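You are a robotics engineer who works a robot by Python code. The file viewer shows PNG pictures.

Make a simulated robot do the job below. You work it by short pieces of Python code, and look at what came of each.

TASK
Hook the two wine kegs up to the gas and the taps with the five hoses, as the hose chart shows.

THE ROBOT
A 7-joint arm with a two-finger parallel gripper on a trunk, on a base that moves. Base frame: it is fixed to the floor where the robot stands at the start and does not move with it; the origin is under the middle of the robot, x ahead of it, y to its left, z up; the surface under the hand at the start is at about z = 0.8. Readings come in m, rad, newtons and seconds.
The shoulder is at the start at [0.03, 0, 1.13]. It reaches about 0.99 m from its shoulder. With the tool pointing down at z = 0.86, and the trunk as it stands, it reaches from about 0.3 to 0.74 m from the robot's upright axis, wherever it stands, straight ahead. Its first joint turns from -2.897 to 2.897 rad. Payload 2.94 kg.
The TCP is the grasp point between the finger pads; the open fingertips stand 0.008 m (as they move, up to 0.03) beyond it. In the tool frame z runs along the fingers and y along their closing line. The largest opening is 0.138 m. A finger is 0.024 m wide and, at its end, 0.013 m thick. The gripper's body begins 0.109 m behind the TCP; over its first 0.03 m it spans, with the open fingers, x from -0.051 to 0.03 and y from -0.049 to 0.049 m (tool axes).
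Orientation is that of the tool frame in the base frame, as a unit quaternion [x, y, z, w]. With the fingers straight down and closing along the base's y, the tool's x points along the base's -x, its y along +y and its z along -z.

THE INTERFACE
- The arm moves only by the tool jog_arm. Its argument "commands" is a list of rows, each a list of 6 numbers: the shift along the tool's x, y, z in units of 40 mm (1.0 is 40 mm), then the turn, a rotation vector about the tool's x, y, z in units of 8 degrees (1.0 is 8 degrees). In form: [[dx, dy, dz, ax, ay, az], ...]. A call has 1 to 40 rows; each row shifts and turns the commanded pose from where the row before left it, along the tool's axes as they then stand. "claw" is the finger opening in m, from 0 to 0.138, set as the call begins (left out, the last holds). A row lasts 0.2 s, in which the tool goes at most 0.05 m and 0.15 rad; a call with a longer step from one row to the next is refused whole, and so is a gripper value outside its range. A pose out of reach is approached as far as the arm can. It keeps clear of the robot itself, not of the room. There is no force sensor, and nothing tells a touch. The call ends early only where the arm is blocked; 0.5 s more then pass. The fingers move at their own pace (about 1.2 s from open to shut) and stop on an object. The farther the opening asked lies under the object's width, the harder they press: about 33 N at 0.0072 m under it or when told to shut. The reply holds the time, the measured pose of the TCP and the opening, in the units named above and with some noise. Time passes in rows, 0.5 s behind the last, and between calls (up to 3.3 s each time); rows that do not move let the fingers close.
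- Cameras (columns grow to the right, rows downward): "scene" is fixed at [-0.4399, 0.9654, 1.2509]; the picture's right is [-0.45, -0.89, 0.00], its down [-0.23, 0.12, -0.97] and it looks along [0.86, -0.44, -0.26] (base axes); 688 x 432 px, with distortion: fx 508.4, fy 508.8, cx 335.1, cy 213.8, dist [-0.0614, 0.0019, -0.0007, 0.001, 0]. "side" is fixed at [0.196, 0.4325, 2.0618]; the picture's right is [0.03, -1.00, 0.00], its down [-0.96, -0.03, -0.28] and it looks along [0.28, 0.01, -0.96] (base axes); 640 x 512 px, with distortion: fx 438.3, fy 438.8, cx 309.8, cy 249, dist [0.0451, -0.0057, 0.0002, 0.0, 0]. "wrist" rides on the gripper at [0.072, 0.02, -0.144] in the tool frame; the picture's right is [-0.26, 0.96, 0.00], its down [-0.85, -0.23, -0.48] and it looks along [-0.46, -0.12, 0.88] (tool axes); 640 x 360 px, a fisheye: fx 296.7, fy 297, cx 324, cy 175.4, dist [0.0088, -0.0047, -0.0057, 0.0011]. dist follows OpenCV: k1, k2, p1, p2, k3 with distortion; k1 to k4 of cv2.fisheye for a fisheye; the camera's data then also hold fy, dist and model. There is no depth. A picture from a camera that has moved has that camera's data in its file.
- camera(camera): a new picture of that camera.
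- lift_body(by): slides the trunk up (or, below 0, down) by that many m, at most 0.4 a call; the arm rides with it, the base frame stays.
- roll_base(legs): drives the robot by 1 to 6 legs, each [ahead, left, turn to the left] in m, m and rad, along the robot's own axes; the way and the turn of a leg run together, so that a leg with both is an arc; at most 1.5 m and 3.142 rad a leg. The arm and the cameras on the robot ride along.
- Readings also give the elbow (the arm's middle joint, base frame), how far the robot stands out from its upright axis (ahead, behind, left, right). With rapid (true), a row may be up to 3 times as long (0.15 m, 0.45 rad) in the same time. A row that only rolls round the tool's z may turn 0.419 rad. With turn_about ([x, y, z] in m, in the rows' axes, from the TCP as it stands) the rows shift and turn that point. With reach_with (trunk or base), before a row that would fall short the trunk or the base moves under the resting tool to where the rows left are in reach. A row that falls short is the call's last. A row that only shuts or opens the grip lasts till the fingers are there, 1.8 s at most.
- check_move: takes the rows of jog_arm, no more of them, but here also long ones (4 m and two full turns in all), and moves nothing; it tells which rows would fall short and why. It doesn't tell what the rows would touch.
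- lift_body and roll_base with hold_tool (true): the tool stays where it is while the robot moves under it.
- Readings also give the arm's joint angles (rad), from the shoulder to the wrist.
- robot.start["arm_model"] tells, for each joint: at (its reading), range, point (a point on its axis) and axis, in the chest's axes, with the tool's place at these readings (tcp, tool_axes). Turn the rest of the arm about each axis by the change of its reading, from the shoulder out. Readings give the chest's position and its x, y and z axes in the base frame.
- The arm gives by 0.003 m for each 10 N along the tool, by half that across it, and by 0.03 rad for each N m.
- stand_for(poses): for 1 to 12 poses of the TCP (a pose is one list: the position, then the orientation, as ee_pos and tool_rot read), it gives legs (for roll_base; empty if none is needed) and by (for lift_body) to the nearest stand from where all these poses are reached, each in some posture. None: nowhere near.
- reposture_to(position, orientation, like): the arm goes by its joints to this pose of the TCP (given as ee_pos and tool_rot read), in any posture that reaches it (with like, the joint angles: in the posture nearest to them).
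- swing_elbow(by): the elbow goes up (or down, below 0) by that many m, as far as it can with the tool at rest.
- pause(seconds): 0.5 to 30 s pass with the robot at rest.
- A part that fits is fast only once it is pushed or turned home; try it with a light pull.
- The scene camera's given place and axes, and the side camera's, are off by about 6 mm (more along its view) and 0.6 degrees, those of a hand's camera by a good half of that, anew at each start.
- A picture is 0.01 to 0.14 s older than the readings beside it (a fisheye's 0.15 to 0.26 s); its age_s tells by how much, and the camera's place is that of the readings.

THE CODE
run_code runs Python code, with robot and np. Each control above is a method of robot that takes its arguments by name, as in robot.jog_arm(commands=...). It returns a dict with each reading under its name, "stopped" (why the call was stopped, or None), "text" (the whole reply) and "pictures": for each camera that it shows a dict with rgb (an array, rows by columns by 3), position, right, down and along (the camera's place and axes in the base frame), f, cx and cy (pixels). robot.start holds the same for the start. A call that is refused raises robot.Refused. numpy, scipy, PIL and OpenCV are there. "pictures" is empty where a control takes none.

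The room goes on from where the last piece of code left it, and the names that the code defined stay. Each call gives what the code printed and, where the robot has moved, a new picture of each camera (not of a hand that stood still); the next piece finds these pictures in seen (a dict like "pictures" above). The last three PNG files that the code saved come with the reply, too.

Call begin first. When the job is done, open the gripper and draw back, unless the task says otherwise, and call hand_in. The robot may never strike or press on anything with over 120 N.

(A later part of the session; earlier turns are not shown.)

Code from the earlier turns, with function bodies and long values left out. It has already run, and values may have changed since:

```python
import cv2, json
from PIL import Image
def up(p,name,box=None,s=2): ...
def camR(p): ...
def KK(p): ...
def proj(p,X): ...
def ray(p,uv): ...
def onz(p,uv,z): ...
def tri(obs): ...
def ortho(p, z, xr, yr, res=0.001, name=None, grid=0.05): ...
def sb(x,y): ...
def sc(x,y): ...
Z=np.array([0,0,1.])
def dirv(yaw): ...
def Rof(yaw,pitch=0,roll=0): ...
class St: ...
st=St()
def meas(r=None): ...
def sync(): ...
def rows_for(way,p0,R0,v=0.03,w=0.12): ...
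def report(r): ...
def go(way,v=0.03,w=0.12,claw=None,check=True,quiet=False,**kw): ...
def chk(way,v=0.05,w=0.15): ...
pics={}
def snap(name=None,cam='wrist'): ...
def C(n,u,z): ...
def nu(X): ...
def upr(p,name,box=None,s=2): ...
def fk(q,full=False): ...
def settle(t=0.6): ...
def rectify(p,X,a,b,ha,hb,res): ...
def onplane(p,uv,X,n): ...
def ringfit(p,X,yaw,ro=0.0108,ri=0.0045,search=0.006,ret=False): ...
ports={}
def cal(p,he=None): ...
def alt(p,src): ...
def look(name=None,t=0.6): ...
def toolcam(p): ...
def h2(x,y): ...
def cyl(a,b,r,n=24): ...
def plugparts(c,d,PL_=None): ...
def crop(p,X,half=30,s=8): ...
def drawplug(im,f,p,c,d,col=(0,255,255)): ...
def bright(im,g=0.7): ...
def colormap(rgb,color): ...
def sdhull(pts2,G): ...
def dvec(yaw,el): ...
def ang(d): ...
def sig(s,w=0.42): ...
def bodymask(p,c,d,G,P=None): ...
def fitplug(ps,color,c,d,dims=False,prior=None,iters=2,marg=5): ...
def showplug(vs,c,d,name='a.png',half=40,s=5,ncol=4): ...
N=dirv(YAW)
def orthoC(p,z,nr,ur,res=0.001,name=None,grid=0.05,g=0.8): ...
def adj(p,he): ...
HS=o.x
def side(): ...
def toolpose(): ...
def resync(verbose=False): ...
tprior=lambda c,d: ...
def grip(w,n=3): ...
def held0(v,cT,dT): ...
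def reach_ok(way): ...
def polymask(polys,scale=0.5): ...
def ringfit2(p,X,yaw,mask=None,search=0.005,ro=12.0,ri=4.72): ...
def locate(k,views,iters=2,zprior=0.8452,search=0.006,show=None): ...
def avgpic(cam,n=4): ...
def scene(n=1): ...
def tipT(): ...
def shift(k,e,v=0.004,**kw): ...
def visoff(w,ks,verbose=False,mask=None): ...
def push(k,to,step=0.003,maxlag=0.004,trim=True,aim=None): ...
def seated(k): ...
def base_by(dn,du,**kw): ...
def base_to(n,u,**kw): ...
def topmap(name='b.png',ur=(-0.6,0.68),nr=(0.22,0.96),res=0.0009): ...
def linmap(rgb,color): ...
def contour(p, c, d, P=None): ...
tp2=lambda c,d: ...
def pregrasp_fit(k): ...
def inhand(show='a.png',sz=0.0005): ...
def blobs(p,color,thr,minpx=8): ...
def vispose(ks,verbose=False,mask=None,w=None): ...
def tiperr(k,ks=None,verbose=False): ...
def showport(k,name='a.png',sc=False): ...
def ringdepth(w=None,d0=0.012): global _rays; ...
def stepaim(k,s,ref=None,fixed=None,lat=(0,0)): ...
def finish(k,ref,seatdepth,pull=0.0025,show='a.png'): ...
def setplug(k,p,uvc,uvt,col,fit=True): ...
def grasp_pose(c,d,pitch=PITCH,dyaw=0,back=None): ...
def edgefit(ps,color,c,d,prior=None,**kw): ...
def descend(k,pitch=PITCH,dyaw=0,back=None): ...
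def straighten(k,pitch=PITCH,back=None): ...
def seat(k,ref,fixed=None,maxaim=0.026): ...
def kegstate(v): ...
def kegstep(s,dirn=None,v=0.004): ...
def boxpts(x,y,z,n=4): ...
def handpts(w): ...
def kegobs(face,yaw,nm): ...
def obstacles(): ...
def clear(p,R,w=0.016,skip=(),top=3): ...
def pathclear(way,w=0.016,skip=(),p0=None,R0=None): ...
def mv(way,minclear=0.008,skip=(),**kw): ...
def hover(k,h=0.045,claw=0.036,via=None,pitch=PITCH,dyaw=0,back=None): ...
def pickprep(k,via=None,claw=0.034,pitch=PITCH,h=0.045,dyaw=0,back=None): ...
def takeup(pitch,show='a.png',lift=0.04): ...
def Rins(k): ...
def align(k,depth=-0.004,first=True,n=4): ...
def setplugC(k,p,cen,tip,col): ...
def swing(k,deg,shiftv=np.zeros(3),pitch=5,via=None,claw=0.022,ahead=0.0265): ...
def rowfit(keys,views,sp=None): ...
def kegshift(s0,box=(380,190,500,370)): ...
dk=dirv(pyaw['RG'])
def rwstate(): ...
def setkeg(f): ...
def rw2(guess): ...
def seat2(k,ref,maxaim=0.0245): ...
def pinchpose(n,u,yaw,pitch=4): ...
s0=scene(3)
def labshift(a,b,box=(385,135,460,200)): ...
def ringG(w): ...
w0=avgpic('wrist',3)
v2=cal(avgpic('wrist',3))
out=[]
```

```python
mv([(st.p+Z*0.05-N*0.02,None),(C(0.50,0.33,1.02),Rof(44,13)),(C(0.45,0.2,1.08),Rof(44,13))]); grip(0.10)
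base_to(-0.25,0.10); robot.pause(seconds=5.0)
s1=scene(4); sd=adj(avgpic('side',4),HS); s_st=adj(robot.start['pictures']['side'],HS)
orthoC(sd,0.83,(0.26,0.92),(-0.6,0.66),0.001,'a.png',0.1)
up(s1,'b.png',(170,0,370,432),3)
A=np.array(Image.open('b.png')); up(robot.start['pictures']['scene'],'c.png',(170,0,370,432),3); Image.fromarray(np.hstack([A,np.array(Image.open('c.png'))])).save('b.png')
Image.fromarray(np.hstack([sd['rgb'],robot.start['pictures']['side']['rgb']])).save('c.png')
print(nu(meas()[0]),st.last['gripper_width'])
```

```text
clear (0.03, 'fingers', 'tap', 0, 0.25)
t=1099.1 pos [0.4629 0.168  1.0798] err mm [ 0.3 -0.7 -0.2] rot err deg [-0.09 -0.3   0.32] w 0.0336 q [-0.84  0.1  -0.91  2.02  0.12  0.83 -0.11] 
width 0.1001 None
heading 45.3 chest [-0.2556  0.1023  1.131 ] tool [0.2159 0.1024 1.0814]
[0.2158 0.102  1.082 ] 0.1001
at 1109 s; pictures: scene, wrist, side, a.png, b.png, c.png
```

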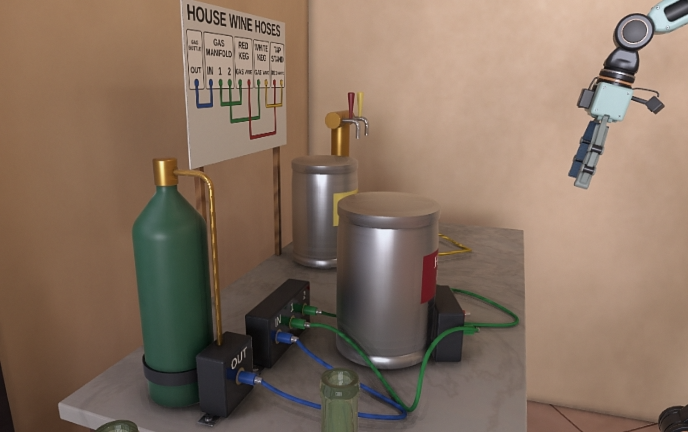

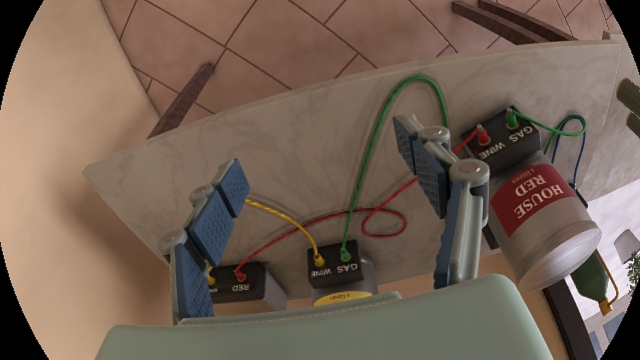

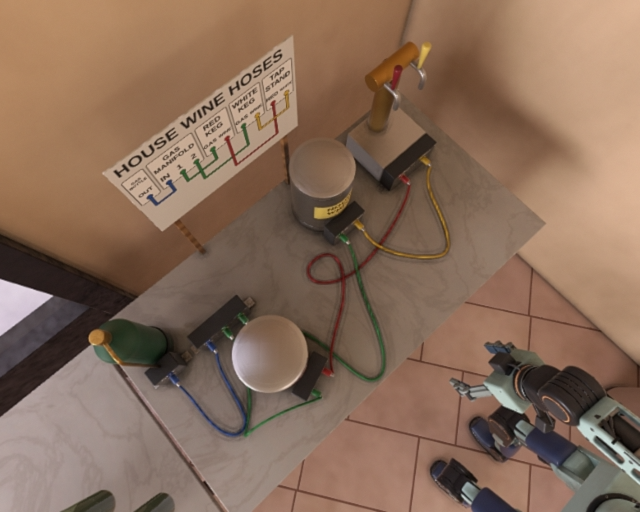

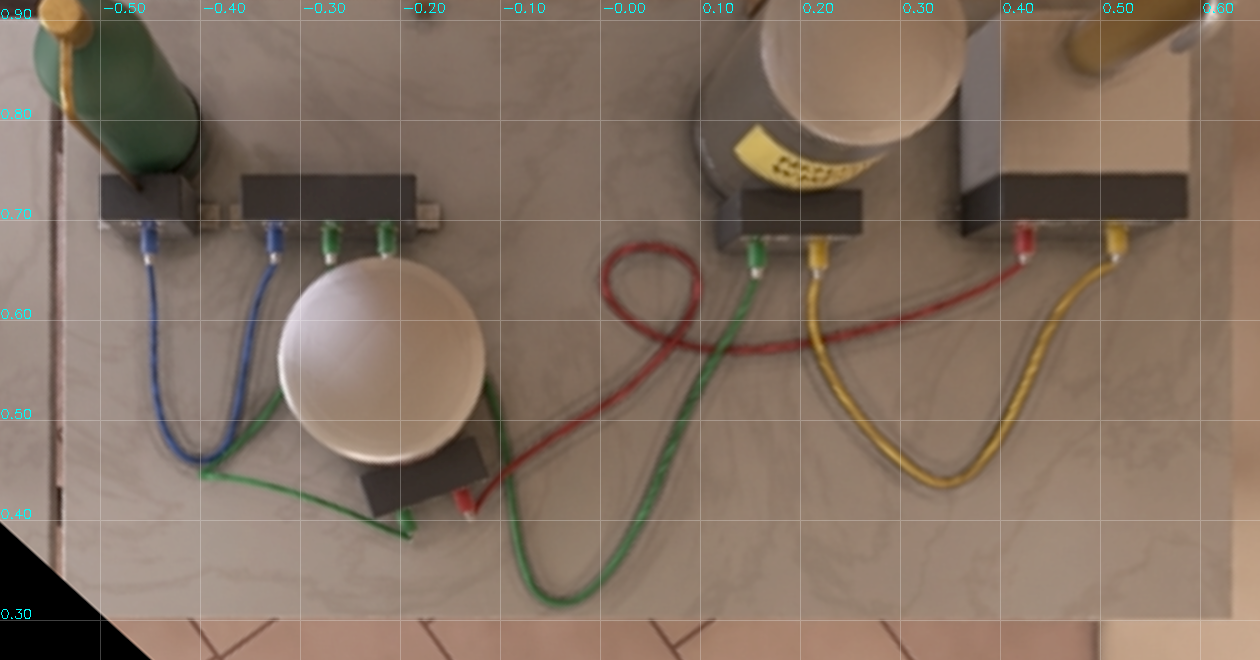

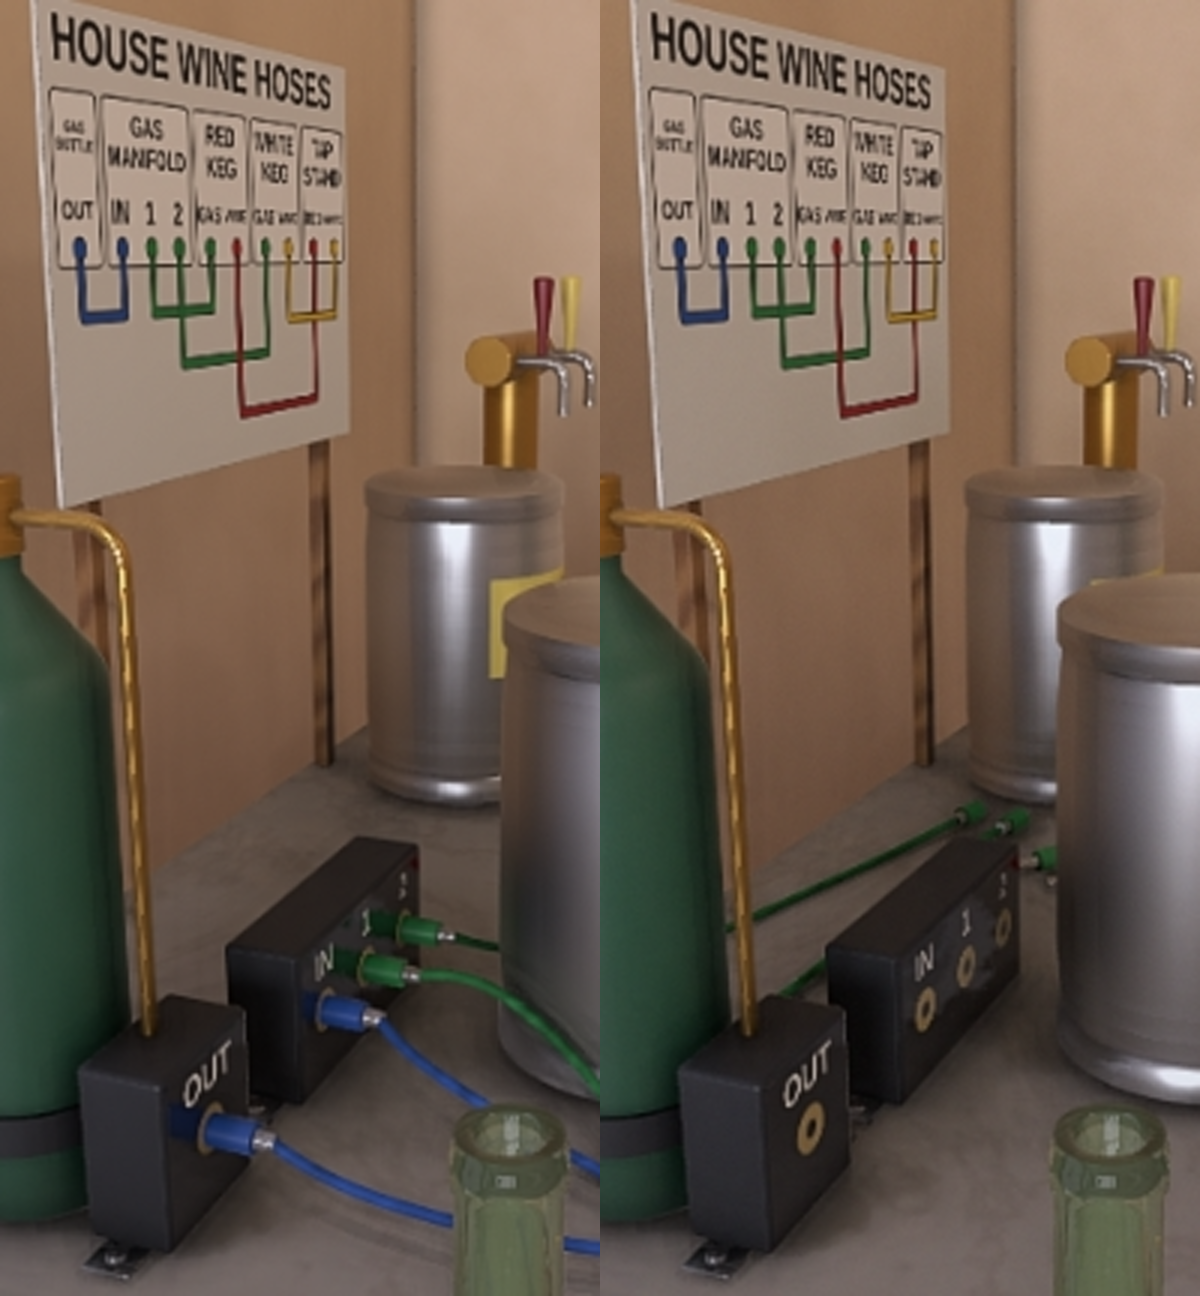

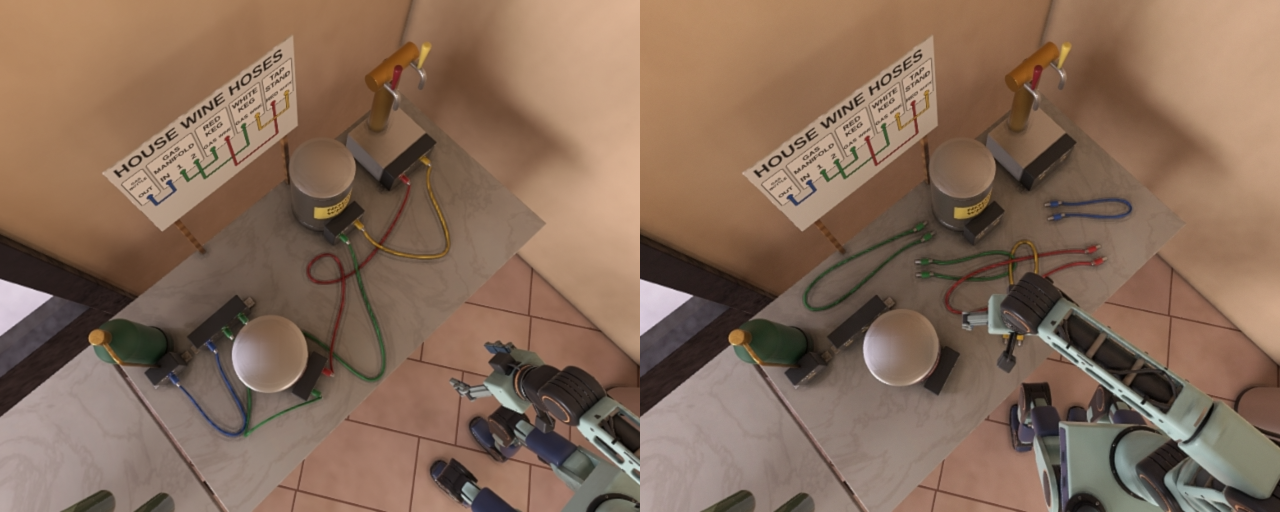

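Request:
hand_in()

```text
Handed in.
```

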